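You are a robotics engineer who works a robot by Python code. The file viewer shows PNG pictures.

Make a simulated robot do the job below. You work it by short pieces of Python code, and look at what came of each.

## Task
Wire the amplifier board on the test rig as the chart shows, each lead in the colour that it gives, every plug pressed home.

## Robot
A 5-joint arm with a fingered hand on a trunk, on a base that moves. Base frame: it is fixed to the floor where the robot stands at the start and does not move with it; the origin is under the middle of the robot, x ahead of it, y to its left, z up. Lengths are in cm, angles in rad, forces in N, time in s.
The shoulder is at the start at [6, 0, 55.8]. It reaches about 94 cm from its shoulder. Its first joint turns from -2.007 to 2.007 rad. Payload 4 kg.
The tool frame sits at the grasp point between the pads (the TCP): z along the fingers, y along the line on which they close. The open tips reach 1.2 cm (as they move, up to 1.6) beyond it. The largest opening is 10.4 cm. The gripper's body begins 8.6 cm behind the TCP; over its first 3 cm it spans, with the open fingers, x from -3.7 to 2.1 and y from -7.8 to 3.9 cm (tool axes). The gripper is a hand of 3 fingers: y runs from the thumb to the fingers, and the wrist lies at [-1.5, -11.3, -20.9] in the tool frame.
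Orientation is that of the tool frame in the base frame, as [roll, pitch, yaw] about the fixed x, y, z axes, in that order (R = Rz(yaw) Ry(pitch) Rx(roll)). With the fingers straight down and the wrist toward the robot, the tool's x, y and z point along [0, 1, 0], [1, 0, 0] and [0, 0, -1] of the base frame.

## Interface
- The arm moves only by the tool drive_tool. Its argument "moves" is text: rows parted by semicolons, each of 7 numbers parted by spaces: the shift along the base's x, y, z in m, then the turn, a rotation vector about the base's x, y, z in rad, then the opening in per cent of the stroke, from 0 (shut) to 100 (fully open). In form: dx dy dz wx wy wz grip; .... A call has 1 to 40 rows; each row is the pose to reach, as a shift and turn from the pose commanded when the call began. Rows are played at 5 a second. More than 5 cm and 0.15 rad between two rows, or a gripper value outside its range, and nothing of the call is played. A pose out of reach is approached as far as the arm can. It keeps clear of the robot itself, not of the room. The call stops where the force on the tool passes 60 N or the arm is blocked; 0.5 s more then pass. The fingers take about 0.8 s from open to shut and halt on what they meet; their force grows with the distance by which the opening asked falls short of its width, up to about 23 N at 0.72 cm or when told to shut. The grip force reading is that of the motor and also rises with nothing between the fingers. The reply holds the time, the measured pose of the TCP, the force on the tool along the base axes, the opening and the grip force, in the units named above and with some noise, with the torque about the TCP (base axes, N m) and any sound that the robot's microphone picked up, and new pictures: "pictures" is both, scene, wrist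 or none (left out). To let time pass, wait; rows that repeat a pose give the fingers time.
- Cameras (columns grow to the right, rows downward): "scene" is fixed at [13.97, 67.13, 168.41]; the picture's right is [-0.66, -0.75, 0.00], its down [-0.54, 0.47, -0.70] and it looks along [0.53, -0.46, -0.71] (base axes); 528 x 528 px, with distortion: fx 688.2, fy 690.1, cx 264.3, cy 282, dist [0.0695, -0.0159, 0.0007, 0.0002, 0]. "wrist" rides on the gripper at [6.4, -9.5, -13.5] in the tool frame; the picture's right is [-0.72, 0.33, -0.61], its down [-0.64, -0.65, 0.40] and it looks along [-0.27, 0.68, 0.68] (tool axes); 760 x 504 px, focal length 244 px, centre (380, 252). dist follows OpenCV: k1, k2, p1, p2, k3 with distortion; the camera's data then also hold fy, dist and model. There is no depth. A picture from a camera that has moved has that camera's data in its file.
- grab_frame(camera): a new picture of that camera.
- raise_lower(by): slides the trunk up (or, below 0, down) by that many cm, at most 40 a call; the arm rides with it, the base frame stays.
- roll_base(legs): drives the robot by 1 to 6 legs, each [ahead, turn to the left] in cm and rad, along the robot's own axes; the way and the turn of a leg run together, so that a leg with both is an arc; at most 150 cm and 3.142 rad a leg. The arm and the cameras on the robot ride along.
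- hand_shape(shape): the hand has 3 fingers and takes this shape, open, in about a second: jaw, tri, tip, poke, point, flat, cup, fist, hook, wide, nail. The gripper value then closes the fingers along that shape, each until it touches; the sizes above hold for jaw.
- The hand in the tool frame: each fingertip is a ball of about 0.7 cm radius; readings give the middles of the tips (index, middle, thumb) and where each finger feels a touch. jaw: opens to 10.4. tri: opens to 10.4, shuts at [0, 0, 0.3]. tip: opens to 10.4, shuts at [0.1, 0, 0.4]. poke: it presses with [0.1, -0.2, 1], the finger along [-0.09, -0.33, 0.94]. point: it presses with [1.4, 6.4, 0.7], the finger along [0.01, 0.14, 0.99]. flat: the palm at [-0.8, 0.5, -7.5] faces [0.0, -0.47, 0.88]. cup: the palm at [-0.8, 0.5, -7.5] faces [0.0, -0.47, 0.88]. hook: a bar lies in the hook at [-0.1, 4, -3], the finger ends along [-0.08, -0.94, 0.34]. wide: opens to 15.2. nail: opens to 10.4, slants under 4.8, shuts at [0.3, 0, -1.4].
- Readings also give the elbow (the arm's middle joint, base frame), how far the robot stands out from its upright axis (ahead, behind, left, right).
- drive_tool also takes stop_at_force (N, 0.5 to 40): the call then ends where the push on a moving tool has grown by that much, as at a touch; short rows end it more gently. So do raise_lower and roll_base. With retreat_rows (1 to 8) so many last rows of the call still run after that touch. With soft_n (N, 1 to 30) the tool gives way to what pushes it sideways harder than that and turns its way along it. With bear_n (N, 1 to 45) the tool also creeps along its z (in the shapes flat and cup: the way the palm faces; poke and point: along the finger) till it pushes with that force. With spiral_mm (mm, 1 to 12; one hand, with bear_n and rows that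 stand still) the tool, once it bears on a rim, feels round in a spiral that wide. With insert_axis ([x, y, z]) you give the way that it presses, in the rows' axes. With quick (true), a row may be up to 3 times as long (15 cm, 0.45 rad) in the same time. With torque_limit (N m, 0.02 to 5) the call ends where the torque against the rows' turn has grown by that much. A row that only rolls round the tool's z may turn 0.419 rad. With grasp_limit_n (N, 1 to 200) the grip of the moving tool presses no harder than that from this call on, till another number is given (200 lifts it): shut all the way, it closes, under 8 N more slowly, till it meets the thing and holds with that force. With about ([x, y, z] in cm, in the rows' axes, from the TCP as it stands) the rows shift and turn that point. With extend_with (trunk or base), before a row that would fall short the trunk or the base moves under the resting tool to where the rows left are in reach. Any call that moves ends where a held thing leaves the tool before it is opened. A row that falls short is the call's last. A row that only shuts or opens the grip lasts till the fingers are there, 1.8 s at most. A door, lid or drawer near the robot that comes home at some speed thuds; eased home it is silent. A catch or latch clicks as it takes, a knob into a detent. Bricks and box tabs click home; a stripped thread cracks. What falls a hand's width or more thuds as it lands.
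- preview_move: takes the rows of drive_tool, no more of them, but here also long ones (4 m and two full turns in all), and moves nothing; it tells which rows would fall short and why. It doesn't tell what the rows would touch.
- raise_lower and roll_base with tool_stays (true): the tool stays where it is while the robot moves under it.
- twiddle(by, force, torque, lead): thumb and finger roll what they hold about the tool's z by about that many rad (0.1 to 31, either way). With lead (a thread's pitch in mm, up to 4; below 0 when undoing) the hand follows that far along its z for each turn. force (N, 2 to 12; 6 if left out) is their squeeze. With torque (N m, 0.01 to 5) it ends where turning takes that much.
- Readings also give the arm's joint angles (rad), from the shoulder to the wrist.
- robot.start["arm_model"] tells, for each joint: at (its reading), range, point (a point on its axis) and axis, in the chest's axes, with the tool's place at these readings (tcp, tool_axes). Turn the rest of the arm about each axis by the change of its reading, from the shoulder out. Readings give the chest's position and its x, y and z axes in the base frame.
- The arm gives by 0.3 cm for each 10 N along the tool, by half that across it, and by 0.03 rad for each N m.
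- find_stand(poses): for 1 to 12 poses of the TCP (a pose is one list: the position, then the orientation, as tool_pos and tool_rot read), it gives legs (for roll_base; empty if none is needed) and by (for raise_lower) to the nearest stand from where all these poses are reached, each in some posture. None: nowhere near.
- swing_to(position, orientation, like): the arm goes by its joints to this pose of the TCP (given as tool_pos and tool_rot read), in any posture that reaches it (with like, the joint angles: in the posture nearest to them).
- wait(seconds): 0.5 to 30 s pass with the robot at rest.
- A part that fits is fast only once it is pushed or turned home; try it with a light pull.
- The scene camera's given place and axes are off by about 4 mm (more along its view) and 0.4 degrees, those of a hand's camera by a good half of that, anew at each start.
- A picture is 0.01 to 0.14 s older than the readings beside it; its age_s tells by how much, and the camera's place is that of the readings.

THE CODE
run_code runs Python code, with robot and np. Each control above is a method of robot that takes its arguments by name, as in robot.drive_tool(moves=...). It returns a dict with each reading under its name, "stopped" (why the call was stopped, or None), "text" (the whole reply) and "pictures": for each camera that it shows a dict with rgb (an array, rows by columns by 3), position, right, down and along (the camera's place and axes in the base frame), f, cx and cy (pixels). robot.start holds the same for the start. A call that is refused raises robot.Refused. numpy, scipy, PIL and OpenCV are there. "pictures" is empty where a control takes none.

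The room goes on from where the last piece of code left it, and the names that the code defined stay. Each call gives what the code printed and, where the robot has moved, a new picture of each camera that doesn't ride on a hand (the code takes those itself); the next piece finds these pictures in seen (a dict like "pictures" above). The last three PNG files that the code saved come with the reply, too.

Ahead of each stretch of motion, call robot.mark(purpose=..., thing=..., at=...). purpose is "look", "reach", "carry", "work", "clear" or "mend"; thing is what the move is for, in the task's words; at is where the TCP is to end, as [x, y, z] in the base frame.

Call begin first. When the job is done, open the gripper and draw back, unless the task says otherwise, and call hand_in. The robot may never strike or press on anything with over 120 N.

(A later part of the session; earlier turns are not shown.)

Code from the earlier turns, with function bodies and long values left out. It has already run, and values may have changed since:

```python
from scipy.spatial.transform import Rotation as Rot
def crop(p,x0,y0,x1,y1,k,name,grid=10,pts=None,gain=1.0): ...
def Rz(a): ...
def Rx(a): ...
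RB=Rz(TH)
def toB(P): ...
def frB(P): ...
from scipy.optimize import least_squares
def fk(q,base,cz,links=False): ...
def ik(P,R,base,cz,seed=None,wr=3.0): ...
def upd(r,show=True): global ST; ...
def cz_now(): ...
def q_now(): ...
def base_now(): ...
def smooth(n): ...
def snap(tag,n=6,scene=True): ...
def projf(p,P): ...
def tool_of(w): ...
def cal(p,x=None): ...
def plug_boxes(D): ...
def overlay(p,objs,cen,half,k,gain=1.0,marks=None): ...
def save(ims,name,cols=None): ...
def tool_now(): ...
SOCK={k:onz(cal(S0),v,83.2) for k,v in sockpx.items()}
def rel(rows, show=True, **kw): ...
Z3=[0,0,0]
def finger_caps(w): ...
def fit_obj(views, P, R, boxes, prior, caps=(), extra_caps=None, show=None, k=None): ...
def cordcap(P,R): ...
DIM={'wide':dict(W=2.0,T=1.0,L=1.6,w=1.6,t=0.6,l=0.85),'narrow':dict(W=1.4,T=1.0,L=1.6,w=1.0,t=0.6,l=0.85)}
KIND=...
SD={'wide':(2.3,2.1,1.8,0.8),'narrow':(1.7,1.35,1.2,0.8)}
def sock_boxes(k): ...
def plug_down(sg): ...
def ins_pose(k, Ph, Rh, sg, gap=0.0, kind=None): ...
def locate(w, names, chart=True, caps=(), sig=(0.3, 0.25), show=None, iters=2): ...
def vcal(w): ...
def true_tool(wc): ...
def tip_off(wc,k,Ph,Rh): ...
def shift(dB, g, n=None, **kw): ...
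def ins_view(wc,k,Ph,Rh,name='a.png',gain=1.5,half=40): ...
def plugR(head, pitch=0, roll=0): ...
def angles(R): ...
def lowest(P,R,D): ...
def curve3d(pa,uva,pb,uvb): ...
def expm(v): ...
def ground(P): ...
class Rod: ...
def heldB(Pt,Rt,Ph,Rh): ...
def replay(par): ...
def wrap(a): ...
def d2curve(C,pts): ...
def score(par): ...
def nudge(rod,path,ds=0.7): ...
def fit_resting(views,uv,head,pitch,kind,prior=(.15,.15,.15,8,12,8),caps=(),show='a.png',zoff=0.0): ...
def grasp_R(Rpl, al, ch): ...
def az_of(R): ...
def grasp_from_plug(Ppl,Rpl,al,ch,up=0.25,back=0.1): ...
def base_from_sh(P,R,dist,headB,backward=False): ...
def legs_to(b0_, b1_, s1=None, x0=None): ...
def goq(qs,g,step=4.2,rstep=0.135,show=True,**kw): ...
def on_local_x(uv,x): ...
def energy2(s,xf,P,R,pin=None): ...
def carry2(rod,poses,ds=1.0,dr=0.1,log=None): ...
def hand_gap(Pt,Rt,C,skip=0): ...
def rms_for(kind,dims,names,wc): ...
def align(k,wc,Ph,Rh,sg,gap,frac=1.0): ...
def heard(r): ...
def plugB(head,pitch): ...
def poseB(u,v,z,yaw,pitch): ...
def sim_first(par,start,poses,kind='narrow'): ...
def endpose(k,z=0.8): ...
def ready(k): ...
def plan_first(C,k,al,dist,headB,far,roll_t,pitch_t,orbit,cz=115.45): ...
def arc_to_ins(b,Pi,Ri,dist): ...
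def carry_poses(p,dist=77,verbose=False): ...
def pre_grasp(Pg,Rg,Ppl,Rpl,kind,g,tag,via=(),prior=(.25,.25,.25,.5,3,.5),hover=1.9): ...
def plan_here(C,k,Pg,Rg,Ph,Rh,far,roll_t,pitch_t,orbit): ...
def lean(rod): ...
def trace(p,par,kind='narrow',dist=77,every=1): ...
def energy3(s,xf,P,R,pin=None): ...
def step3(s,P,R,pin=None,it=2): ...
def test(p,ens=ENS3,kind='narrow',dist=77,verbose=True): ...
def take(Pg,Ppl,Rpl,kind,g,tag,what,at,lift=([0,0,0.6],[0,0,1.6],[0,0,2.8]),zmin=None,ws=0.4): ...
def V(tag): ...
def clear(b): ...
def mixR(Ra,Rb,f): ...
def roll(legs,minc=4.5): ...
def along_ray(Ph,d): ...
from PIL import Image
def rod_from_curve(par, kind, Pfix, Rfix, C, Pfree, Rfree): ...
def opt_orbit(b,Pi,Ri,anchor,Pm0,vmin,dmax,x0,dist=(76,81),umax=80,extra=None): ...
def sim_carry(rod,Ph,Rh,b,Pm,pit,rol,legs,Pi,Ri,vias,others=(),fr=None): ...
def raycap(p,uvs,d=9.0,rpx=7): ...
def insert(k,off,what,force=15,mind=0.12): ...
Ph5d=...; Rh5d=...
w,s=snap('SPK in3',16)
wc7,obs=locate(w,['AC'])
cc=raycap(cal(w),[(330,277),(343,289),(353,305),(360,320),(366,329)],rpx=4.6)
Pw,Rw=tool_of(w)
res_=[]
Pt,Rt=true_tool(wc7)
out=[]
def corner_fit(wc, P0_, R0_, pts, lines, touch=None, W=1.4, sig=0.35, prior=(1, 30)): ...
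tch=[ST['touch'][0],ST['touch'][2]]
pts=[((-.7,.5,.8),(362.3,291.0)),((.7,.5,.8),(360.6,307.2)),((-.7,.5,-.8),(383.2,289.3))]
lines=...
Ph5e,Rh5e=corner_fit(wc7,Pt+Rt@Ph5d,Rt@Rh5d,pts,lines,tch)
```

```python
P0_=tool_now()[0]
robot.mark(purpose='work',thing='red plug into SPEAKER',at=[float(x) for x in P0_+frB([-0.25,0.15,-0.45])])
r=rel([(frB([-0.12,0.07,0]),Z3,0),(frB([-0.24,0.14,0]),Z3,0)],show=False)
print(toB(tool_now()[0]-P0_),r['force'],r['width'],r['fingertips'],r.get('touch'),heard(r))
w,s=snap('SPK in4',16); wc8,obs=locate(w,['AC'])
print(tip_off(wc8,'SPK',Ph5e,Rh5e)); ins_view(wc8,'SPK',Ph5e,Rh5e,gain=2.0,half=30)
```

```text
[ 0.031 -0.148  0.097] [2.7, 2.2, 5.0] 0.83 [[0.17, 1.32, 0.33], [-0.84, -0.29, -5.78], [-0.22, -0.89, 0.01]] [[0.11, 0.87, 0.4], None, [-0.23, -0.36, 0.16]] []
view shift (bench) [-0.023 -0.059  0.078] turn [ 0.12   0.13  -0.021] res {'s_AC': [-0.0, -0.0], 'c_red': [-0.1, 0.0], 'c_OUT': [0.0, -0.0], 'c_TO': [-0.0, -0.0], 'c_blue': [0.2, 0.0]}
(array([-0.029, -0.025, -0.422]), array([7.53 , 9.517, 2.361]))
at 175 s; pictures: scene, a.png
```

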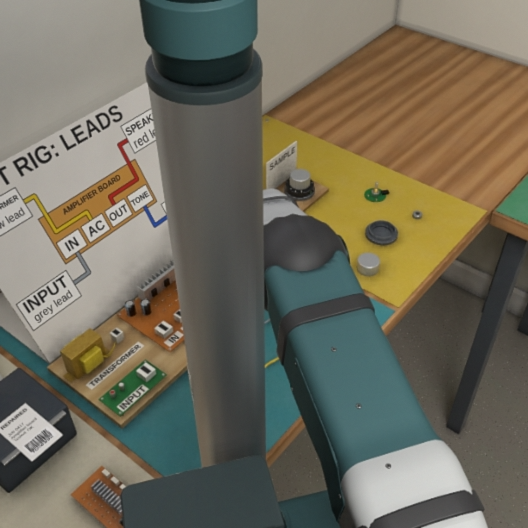

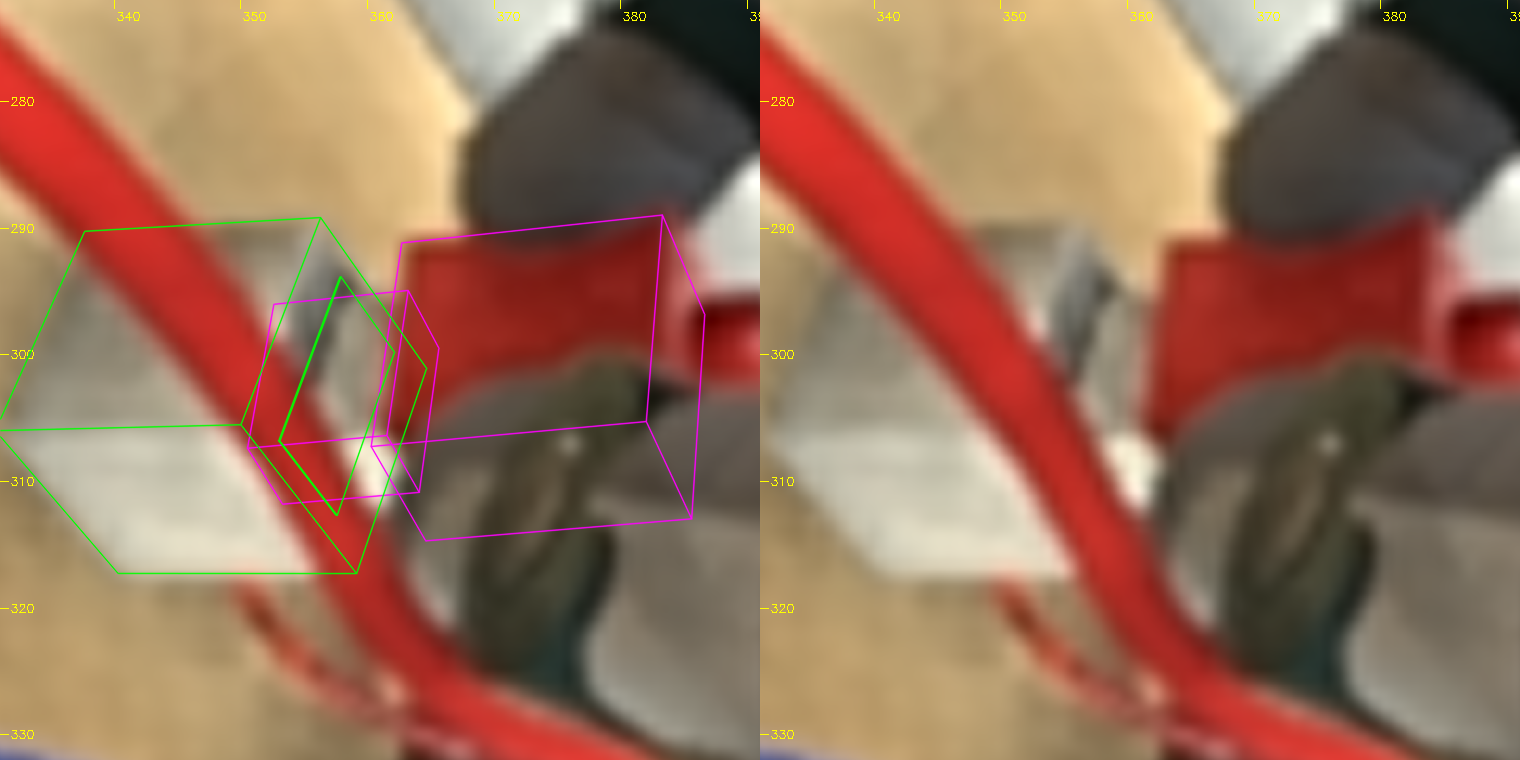

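```python
P0_=tool_now()[0]
r=rel([(frB([0.03,0.06,0]),Z3,0)]+[(frB([0.05,0.12,0]),Z3,0)]*7,show=False,bear_n=15,insert_axis=[0,0,-1])
print(toB(tool_now()[0]-P0_),r['force'],r['width'],r['fingertips'],r.get('touch'),heard(r),r['stopped'])
w,s=snap('SPK in5',16); wc8,obs=locate(w,['AC'])
print(tip_off(wc8,'SPK',Ph5e,Rh5e)); ins_view(wc8,'SPK',Ph5e,Rh5e,gain=2.0,half=30)
```

```text
[-0.029  0.143 -0.104] [1.5, 3.1, 15.2] 0.84 [[0.17, 1.32, 0.33], [-0.84, -0.29, -5.78], [-0.37, -0.81, 0.1]] [[0.13, 0.9, 0.39], None, [-0.2, -0.42, 0.16]] [] None
view shift (bench) [-0.031 -0.127 -0.004] turn [0.065 0.11  0.116] res {'s_AC': [-0.0, 0.0], 'c_red': [-0.1, 0.0], 'c_OUT': [0.0, -0.1], 'c_TO': [-0.1, -0.1], 'c_blue': [0.2, 0.1]}
(array([-0.038,  0.045, -0.593]), array([7.276, 9.19 , 2.359]))
at 176 s; pictures: scene, a.png
```

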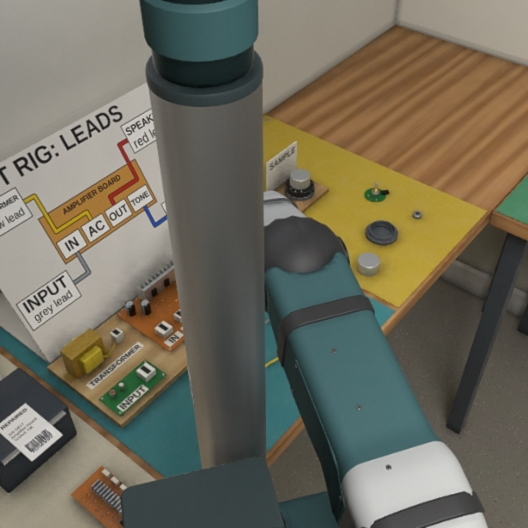

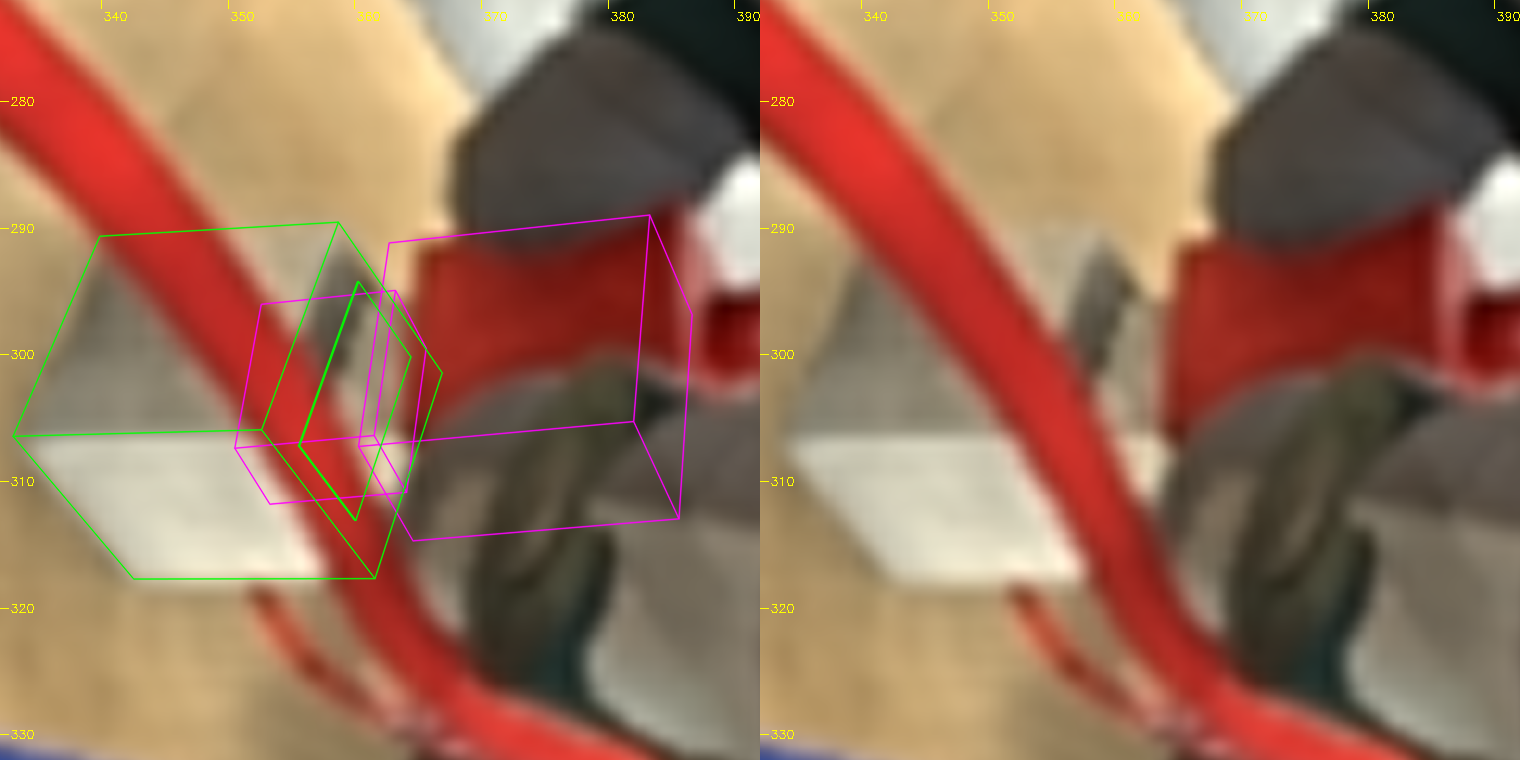

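```python
P0_=tool_now()[0]
robot.mark(purpose='mend',thing='red plug cocked in SPEAKER',at=[float(x) for x in P0_+frB([-0.25,0.2,0.2])])
r=rel([(Z3,Z3,0)]*5,show=False,bear_n=2,insert_axis=[0,0,-1])
print(toB(tool_now()[0]-P0_),r['force'],r['width'],r['fingertips'],r.get('touch'),heard(r),r['stopped'])
w,s=snap('SPK in6',16); wc8,obs=locate(w,['AC'])
print(tip_off(wc8,'SPK',Ph5e,Rh5e)); ins_view(wc8,'SPK',Ph5e,Rh5e,gain=2.0,half=30)
_=crop(w,345,280,400,320,26,'b.png',grid=5,gain=2.2)
```

```text
[-0.095 -0.01   0.077] [2.8, 1.4, 1.8] 0.8 [[0.24, 1.28, 0.52], [-0.84, -0.29, -5.78], [-0.29, -0.85, 0.03]] [[0.12, 1.02, 0.38], None, [-0.31, -0.46, 0.15]] [] None
view shift (bench) [ 0.053 -0.12   0.041] turn [0.154 0.124 0.032] res {'s_AC': [-0.0, -0.0], 'c_red': [-0.1, 0.0], 'c_OUT': [-0.0, -0.0], 'c_TO': [-0.0, -0.0], 'c_blue': [0.2, 0.1]}
(array([-0.085,  0.04 , -0.482]), array([7.582, 9.531, 2.378]))
at 178 s; pictures: scene, a.png, b.png
```

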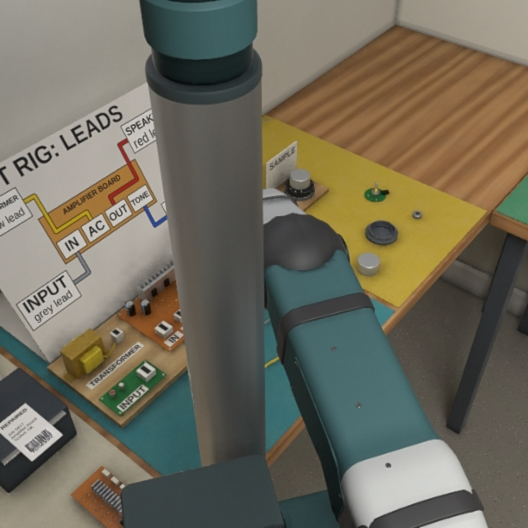

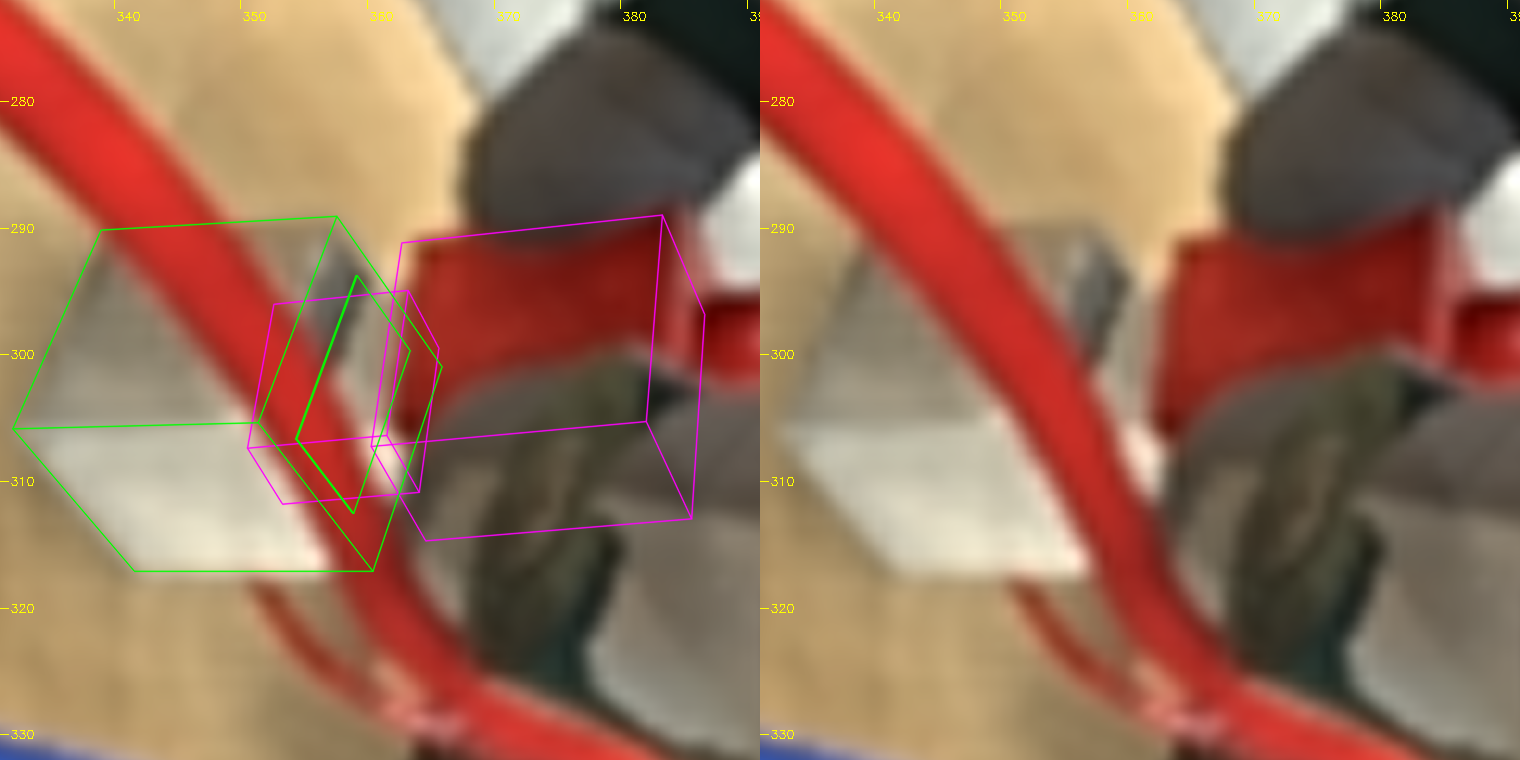

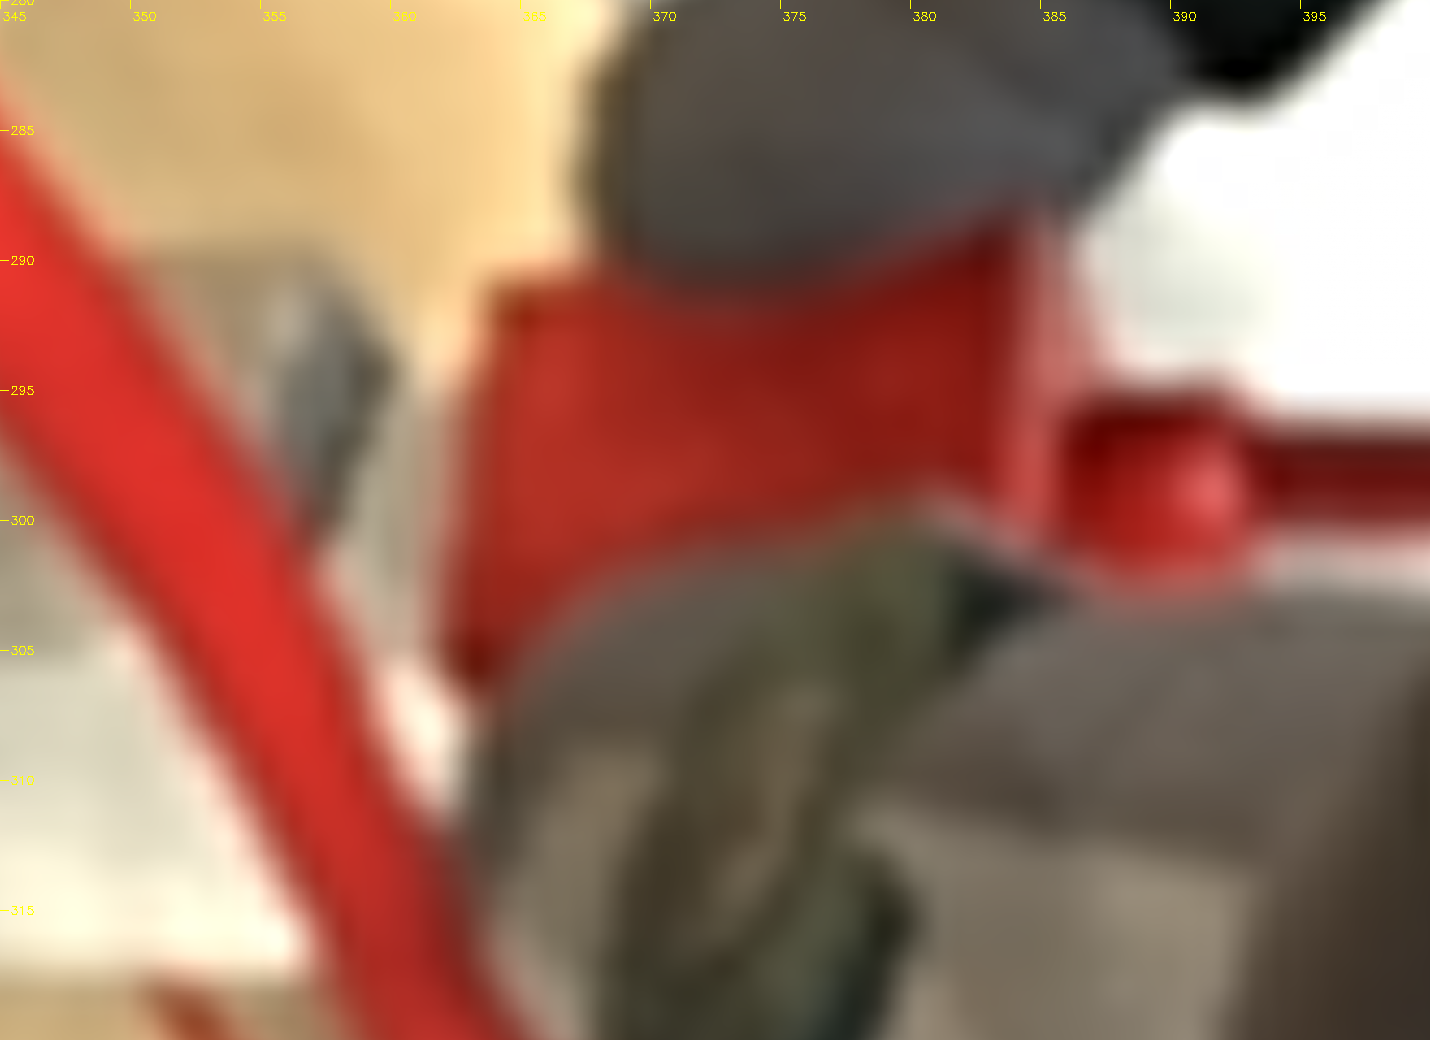

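```python
Pt,Rt=true_tool(wc8)
tch=[[0.12,0.95,0.39],[-0.26,-0.44,0.155]]
pts=[((-.7,.5,.8),(363.4,290.7)),((.7,.5,.8),(361.7,306.8)),((-.7,.5,-.8),(384.4,288.0))]
lines=[((-.7,.5,-.8),(.7,.5,-.8),(383.4,299)),((.5,.3,.8),(.5,.3,1.65),(360,305.7)),((.5,-.3,.8),(.5,-.3,1.65),(361,311)),((-.5,.3,.8),(-.5,.3,1.65),(361.3,295)),((-.7,.5,-.8),(-.7,-.5,-.8),(387.2,294)),((0,0,-.8),(0,0,-1.3),(389,298.6))]
Ph5f,Rh5f=corner_fit(wc8,Pt+Rt@Ph5e,Rt@Rh5e,pts,lines,tch)
off,ang=tip_off(wc8,'SPK',Ph5f,Rh5f); print(Ph5f,off,ang); ins_view(wc8,'SPK',Ph5f,Rh5f,gain=2.0,half=30)
Pi,Ri=ins_pose('SPK',Ph5f,Rh5f,1,off[2]); print(toB(Pi-Pt),ik(Pi,Ri,base_now(),cz_now(),seed=q_now()),q_now())
```

```text
res [ 0.7 -0.  -0.2 -0.8 -0.8 -1.2 -0.4 -1.2  0.1  0.3  0.3  1.1  0.1] sd [0.08 0.07 0.06] [1.2 1.2 1.6]
touch in plug axes [[-0.72, 0.43, -0.03], [0.74, 0.35, -0.04]]
[-0.377  0.282  0.514] [-0.093  0.045 -0.354] [ 5.524 11.015  1.564]
[-0.248  0.136 -0.074] (array([-1.639,  1.222,  1.201, -0.339, -0.614]), np.float64(9.556604163555206e-06), array([ 0.27 , -0.114,  0.475])) [-1.642  1.246  1.018  0.033 -0.646]
at 178 s; pictures: a.png
```

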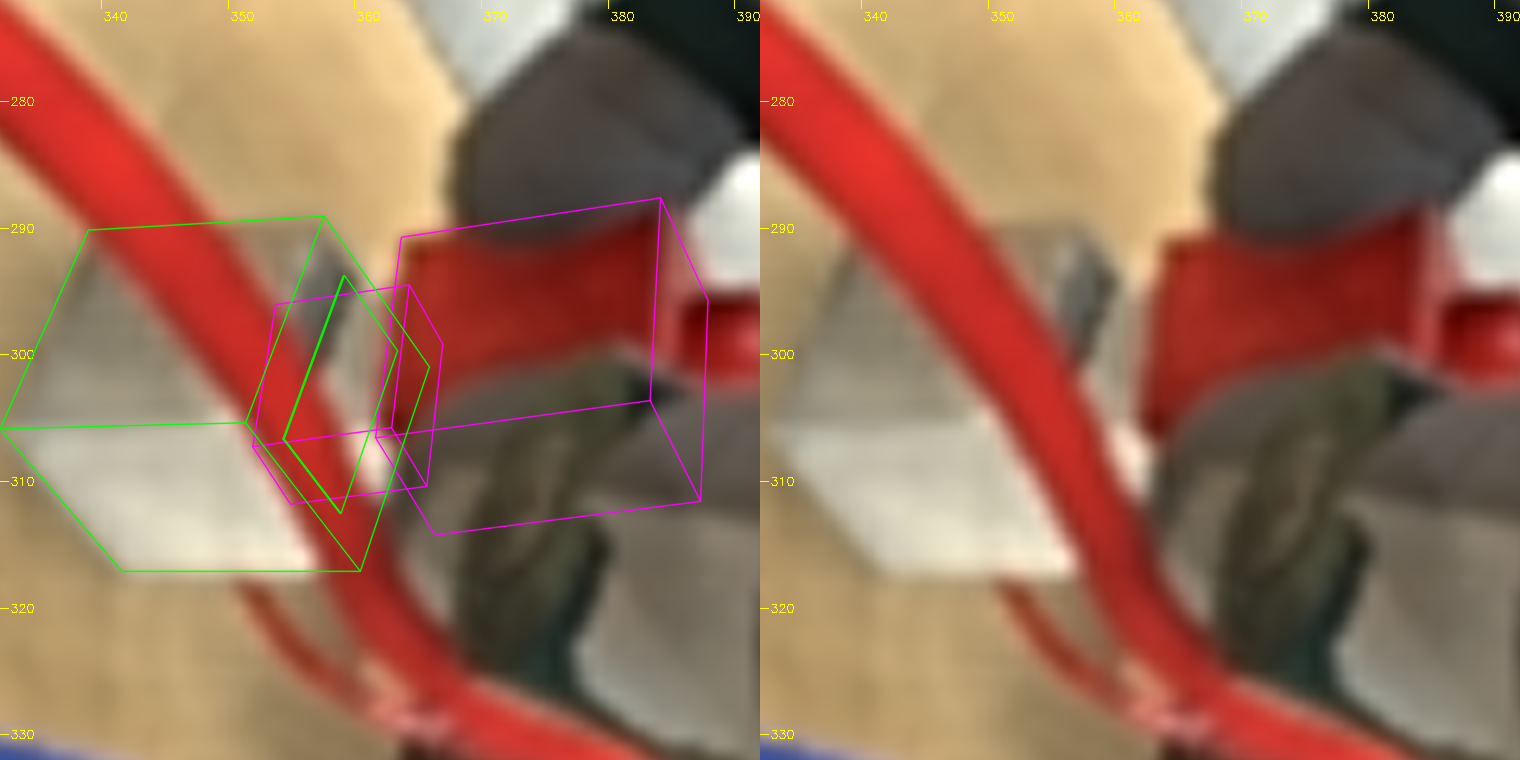

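```python
def align(k,wc,Ph,Rh,sg,gap,frac=1.0,n=3,**kw):
    Pt,Rt=true_tool(wc); Pr,Rr=tool_now(); D=DIM[KIND[k]]; tipT=Ph+Rh[:,2]*(D['L']/2+D['l'])
    Pi,Ri=ins_pose(k,Ph,Rh,sg,gap)
    dR=Rot.from_rotvec(Rot.from_matrix(Ri@Rt.T).as_rotvec()*frac).as_matrix()
    q1=ik(Pr,Rr,base_now(),cz_now(),seed=q_now())[0]; p1,R1=fk(q1,base_now(),cz_now())
    q2,e,er=ik(Pr+Pi-Pt,dR@R1,base_now(),cz_now(),seed=q_now()); p2,R2=fk(q2,base_now(),cz_now()); dR=R2@R1.T
    dP=SOCK[k]+[0,0,gap]-dR@Rt@tipT-Pt; rv=Rot.from_matrix(dR).as_rotvec()
    print('align by',toB(dP),np.degrees(toB(rv)),'left',er)
    return rel([(dP*t,rv*t,0) for t in smooth(n)],show=False,**kw)
P0_=tool_now()[0]
r=align('SPK',wc8,Ph5f,Rh5f,1,off[2],n=8,stop_at_force=8)
print(toB(tool_now()[0]-P0_),r['force'],r['width'],r['fingertips'],r.get('touch'),heard(r),r['stopped'])
w,s=snap('SPK in7',16); wc9,obs=locate(w,['AC'])
print(tip_off(wc9,'SPK',Ph5f,Rh5f)); ins_view(wc9,'SPK',Ph5f,Rh5f,gain=2.0,half=30)
Image.fromarray(np.clip(w['rgb'],0,255).astype(np.uint8)).resize((1140,756)).save('b.png')
```

```text
align by [-0.256  0.128 -0.072] [ -5.275 -11.164  -1.188] left [ 0.229 -0.096  0.403]
[-0.23   0.135 -0.027] [1.3, 2.8, 4.0] 0.72 [[0.24, 1.28, 0.52], [-0.84, -0.29, -5.78], [-0.42, -0.77, 0.15]] [[0.14, 1.01, 0.42], None, [-0.23, -0.49, 0.24]] [] None
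view shift (bench) [-0.029 -0.127 -0.015] turn [ 0.099  0.038 -0.035] res {'s_AC': [-0.0, -0.0], 'c_red': [-0.0, 0.0], 'c_OUT': [-0.0, -0.0], 'c_TO': [0.0, -0.0], 'c_blue': [0.1, -0.0]}
(array([-0.042, -0.001, -0.349]), array([0.132, 0.2  , 0.576]))
at 180 s; pictures: scene, a.png, b.png
```

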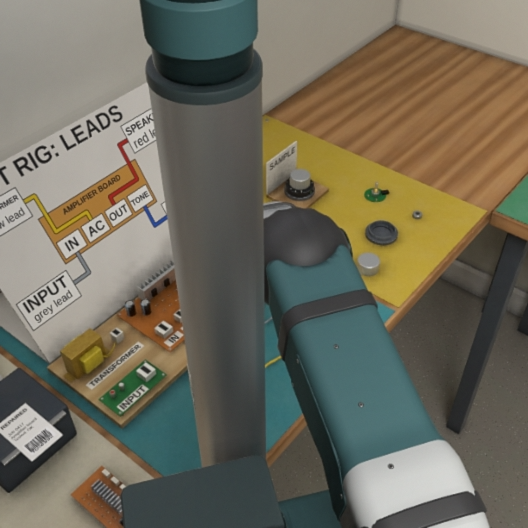

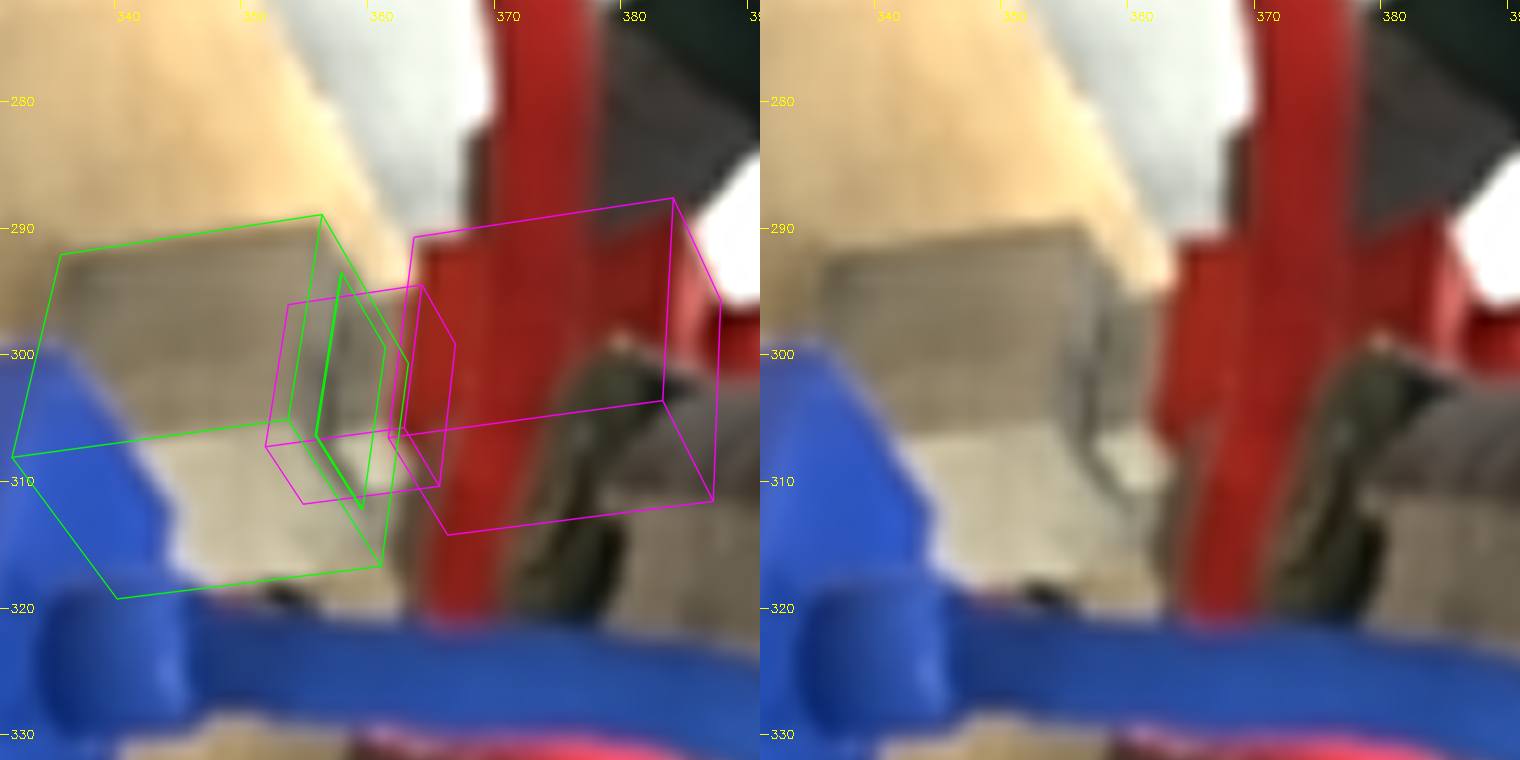

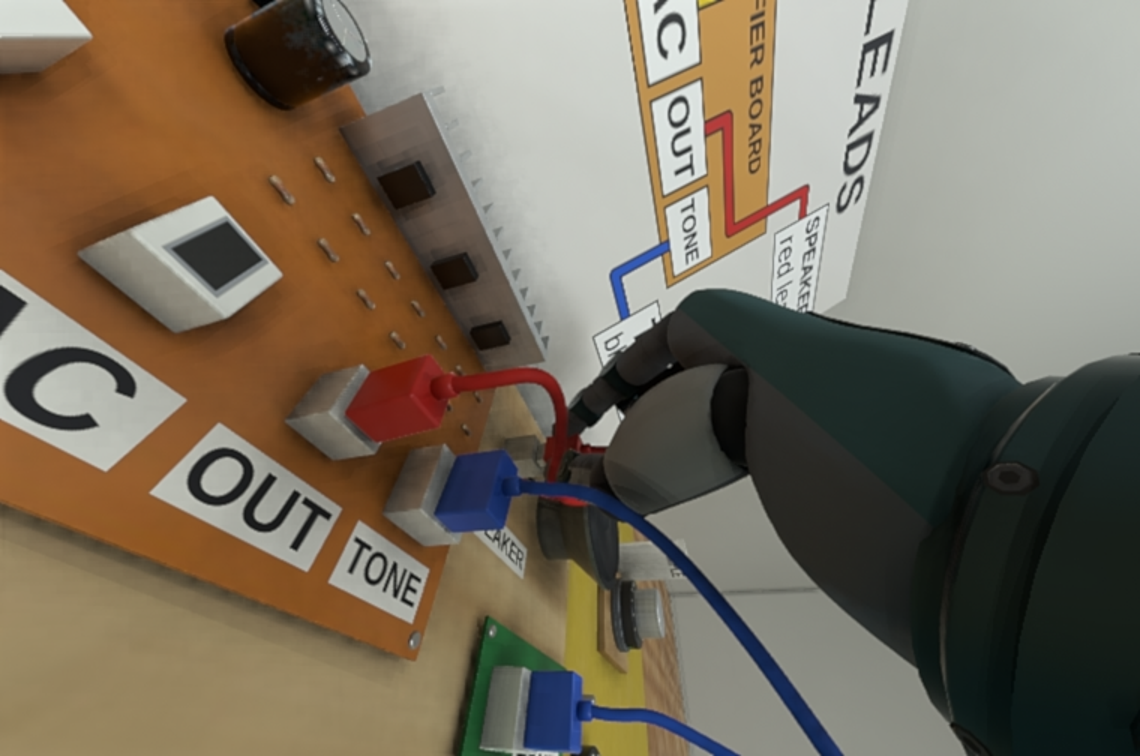

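```python
P0_=tool_now()[0]
robot.mark(purpose='work',thing='red plug into SPEAKER',at=[float(x) for x in P0_-[0,0,0.5]])
r=rel([(frB([0.03,0.05,0]),Z3,0)]*8,show=False,bear_n=15,insert_axis=[0,0,-1])
print(toB(tool_now()[0]-P0_),r['force'],r['width'],r['fingertips'],r.get('touch'),heard(r),r['stopped'])
w,s=snap('SPK in8',16); wc9,obs=locate(w,['AC'])
print(tip_off(wc9,'SPK',Ph5f,Rh5f)); ins_view(wc9,'SPK',Ph5f,Rh5f,gain=2.0,half=30)
```

```text
[-0.041 -0.001 -0.205] [-0.2, 5.1, 14.3] 0.7 [[0.24, 1.28, 0.52], [-0.84, -0.29, -5.78], [-0.56, -0.8, 0.16]] [[0.12, 0.99, 0.33], None, [-0.46, -0.25, 0.16]] [] None
view shift (bench) [ 0.024 -0.13  -0.021] turn [0.041 0.065 0.015] res {'s_AC': [-0.0, 0.0], 'c_red': [-0.1, 0.0], 'c_OUT': [-0.0, -0.0], 'c_TO': [0.0, -0.0], 'c_blue': [0.1, -0.0]}
(array([ 0.003, -0.001, -0.557]), array([-0.098, -0.454,  0.468]))
at 182 s; pictures: scene, a.png
```

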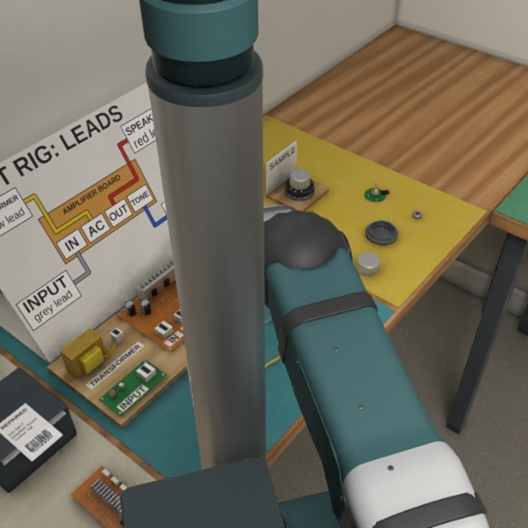

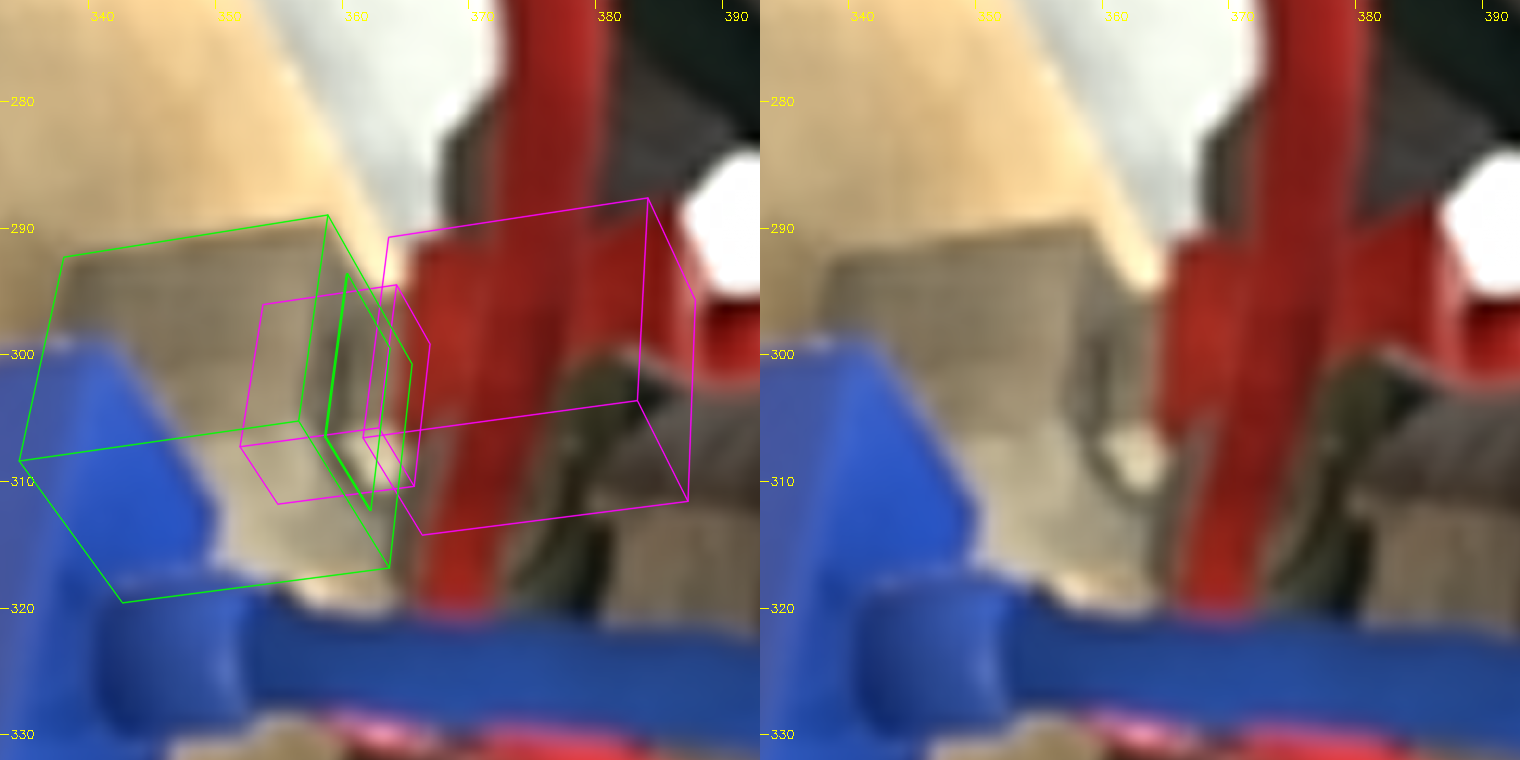

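```python
print(r['text'])
g=robot.grab_frame(camera='wrist'); print(g.keys()); print(g['text'])
```

```text
t: 181.5
tool_pos: [88.42, 16.08, 84.24]
tool_rot: [2.815, 0.53, 1.505]
force: [-0.2, 5.1, 14.3]
mean force: [0.01, 4.03, 12.96]
torque: [-0.03, -0.05, -0.05]
width: 0.7
gripper_force: 22.9
shape: tip
fingertips: [[0.24, 1.28, 0.52], [-0.84, -0.29, -5.78], [-0.56, -0.8, 0.16]]
touch: [[0.12, 0.99, 0.33], -, [-0.46, -0.25, 0.16]]
joint angles: [-1.641, 1.23, 0.0, 1.201, 0.0, -0.353, -0.614]
elbow: [47.73, 33.93, 123.11]
joints allow a turn about the tool's z of: [0.0, 0.0]
trunk travel left (down, up): [-66.8, 32.2]
robot x, y, heading: [19.8, 52.54, -2.033]
stands out: [28.6, 28.6, 80.0, 32.6]
chest position: [19.46, 52.42, 115.36]
chest axes: [[-0.4498, -0.8931, 0.0004], [0.8931, -0.4498, 0.0014], [-0.001, 0.001, 1.0]]
dict_keys(['stopped', 'text', 'taken', 'pictures'])
taken
at 182 s; pictures: none, as the robot has not moved
```

```python
P0_=tool_now()[0]
r=rel([(frB([0.0,0.06,0]),Z3,0)]*8,show=False,bear_n=22,insert_axis=[0,0,-1])
print(toB(tool_now()[0]-P0_),r['force'],r['torque'],r['width'],r['fingertips'],r.get('touch'),heard(r),r['stopped'])
w,s=snap('SPK in9',16); wc9,obs=locate(w,['AC'])
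print(tip_off(wc9,'SPK',Ph5f,Rh5f)); ins_view(wc9,'SPK',Ph5f,Rh5f,gain=2.0,half=30)
```

```text
[-0.075 -0.178 -1.021] [0.5, 3.9, 18.8] [-0.06, -0.16, -0.04] 0.73 [[0.24, 1.28, 0.52], [-0.84, -0.29, -5.78], [-0.81, -0.61, -0.01]] [[0.1, 1.08, 0.41], None, [-0.56, -0.24, 0.09]] ['heard: snap'] None
view shift (bench) [ 0.034  0.074 -0.005] turn [0.022 0.033 0.014] res {'s_AC': [-0.0, 0.0], 'c_red': [-0.0, 0.0], 'c_OUT': [-0.0, -0.0], 'c_TO': [0.0, 0.0], 'c_blue': [0.1, -0.0]}
(array([-0.049,  0.021, -1.551]), array([-0.232, -0.658,  0.477]))
at 183 s; pictures: scene, a.png
```

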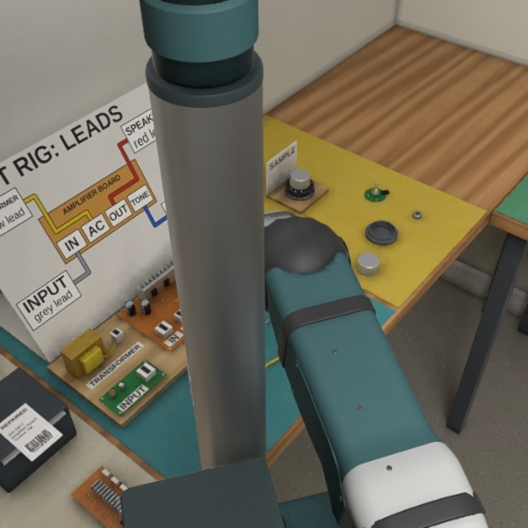

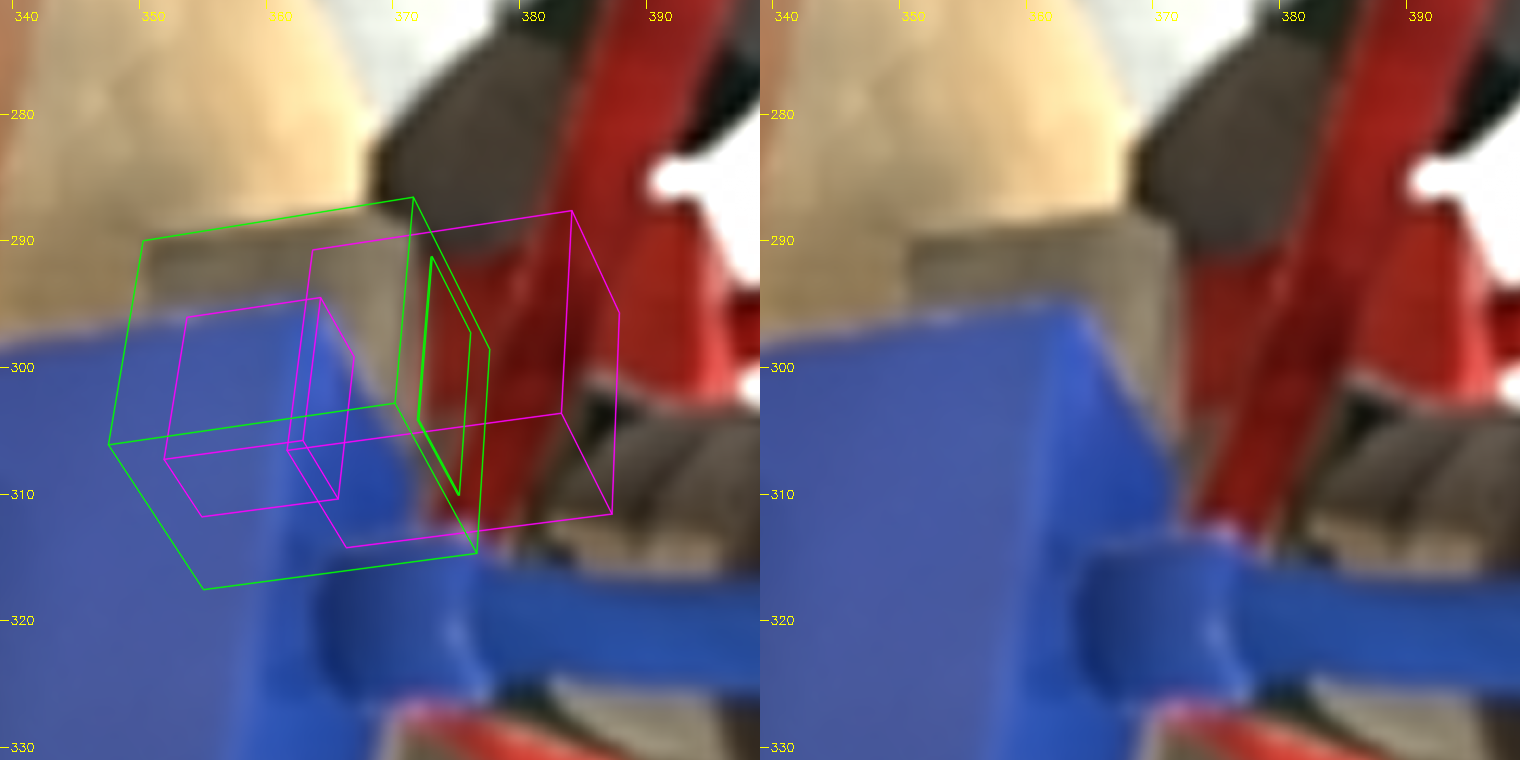

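```python
P0_=tool_now()[0]
r=rel([(Z3,Z3,0)]*6,show=False,bear_n=2.5,insert_axis=[0,0,1])
print(toB(tool_now()[0]-P0_),r['force'],r['width'],r.get('touch'),heard(r),r['stopped'])
w,s=snap('SPK pulled',12); wc9,obs=locate(w,['AC'])
k='SPK';D=DIM['narrow']
ob=[(SOCK[k]+[0,0,D['L']/2],plug_down(1),plug_boxes(D)[:1],(255,0,255)),(SOCK[k],RB,[b_[:2] for b_ in sock_boxes(k)],(0,255,0))]
save([overlay(wc9,ob,SOCK[k],34,11,gain=1.8),overlay(wc9,[],SOCK[k],34,11,gain=1.8)],'a.png')
```

```text
[-0.024  0.01   0.236] [5.1, 1.2, -4.0] 0.69 [[0.1, 0.9, 0.33], None, [-0.42, -0.2, 0.2]] [] None
view shift (bench) [ 0.057 -0.029  0.053] turn [0.077 0.023 0.045] res {'s_AC': [-0.0, -0.0], 'c_red': [-0.1, 0.0], 'c_OUT': [-0.0, 0.0], 'c_TO': [0.0, -0.0], 'c_blue': [0.1, 0.0]}
at 185 s; pictures: scene, a.png
```

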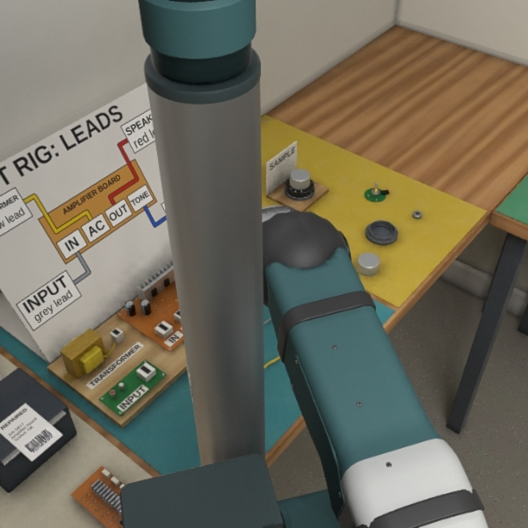

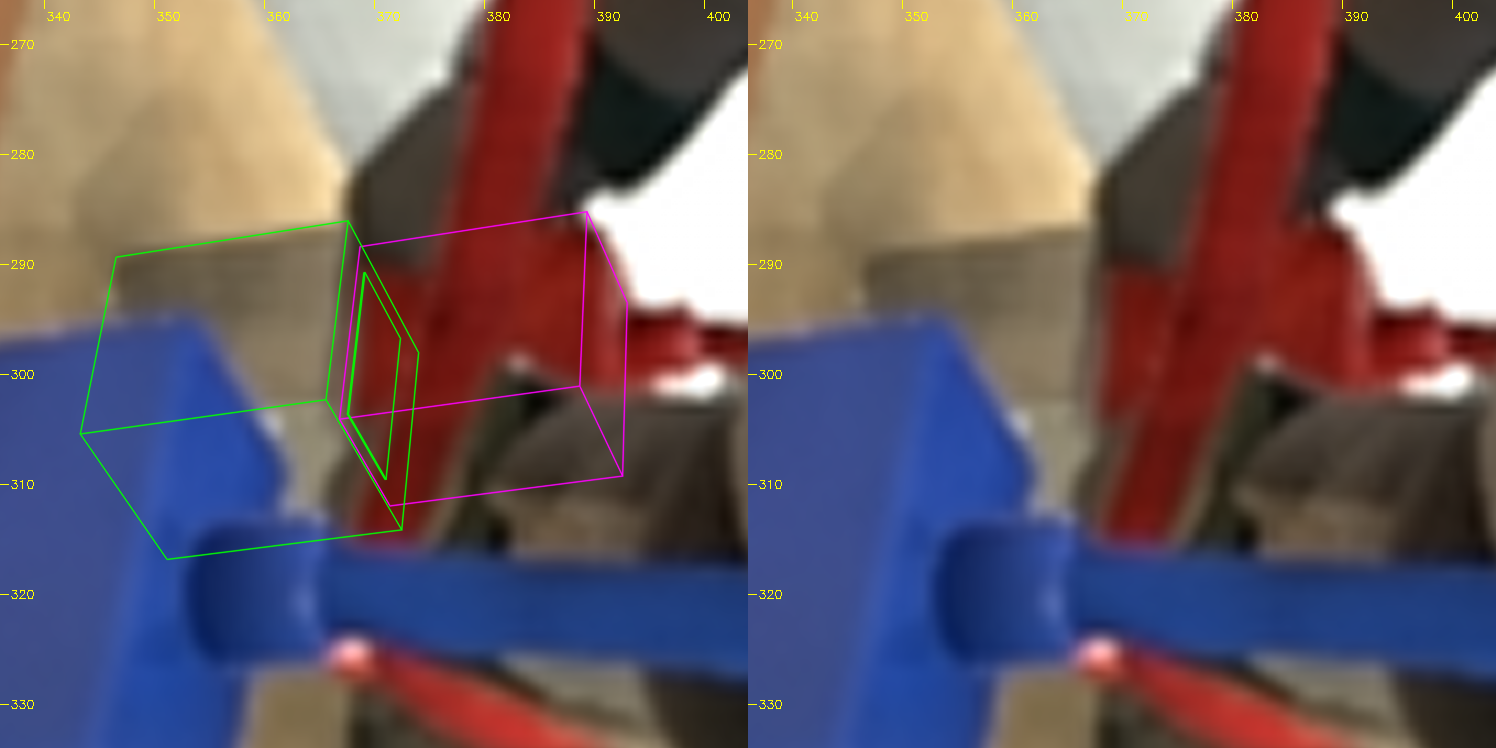

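```python
P,R=tool_now(); print(toB(R[:,2]))
robot.mark(purpose='clear',thing='red plug in SPEAKER',at=[float(x) for x in P+frB([0,4.5,9])])
r=rel([(frB([0.15,0.05,-0.08]),Z3,27)],show=False); print(r['force'],r['width'],r.get('touch'))
shift([[0,0.6,0.9],[0,1.3,2.0],[0.1,2.2,3.6],[0.2,3.2,5.6],[0.2,4.0,7.6],[0.2,4.5,9]],27,show=False,stop_at_force=4); print(ST['stopped'],ST['force'],ST.get('touch'),heard(ST))
w,s=snap('after SPK',8)
Image.fromarray(np.clip(w['rgb'],0,255).astype(np.uint8)).resize((1520,1008)).save('a.png')
```

```text
[ 0.192 -0.535 -0.823]
[0.4, 0.4, 0.5] 2.71 None
None [-0.9, -0.1, 0.5] None []
at 191 s; pictures: scene, a.png
```

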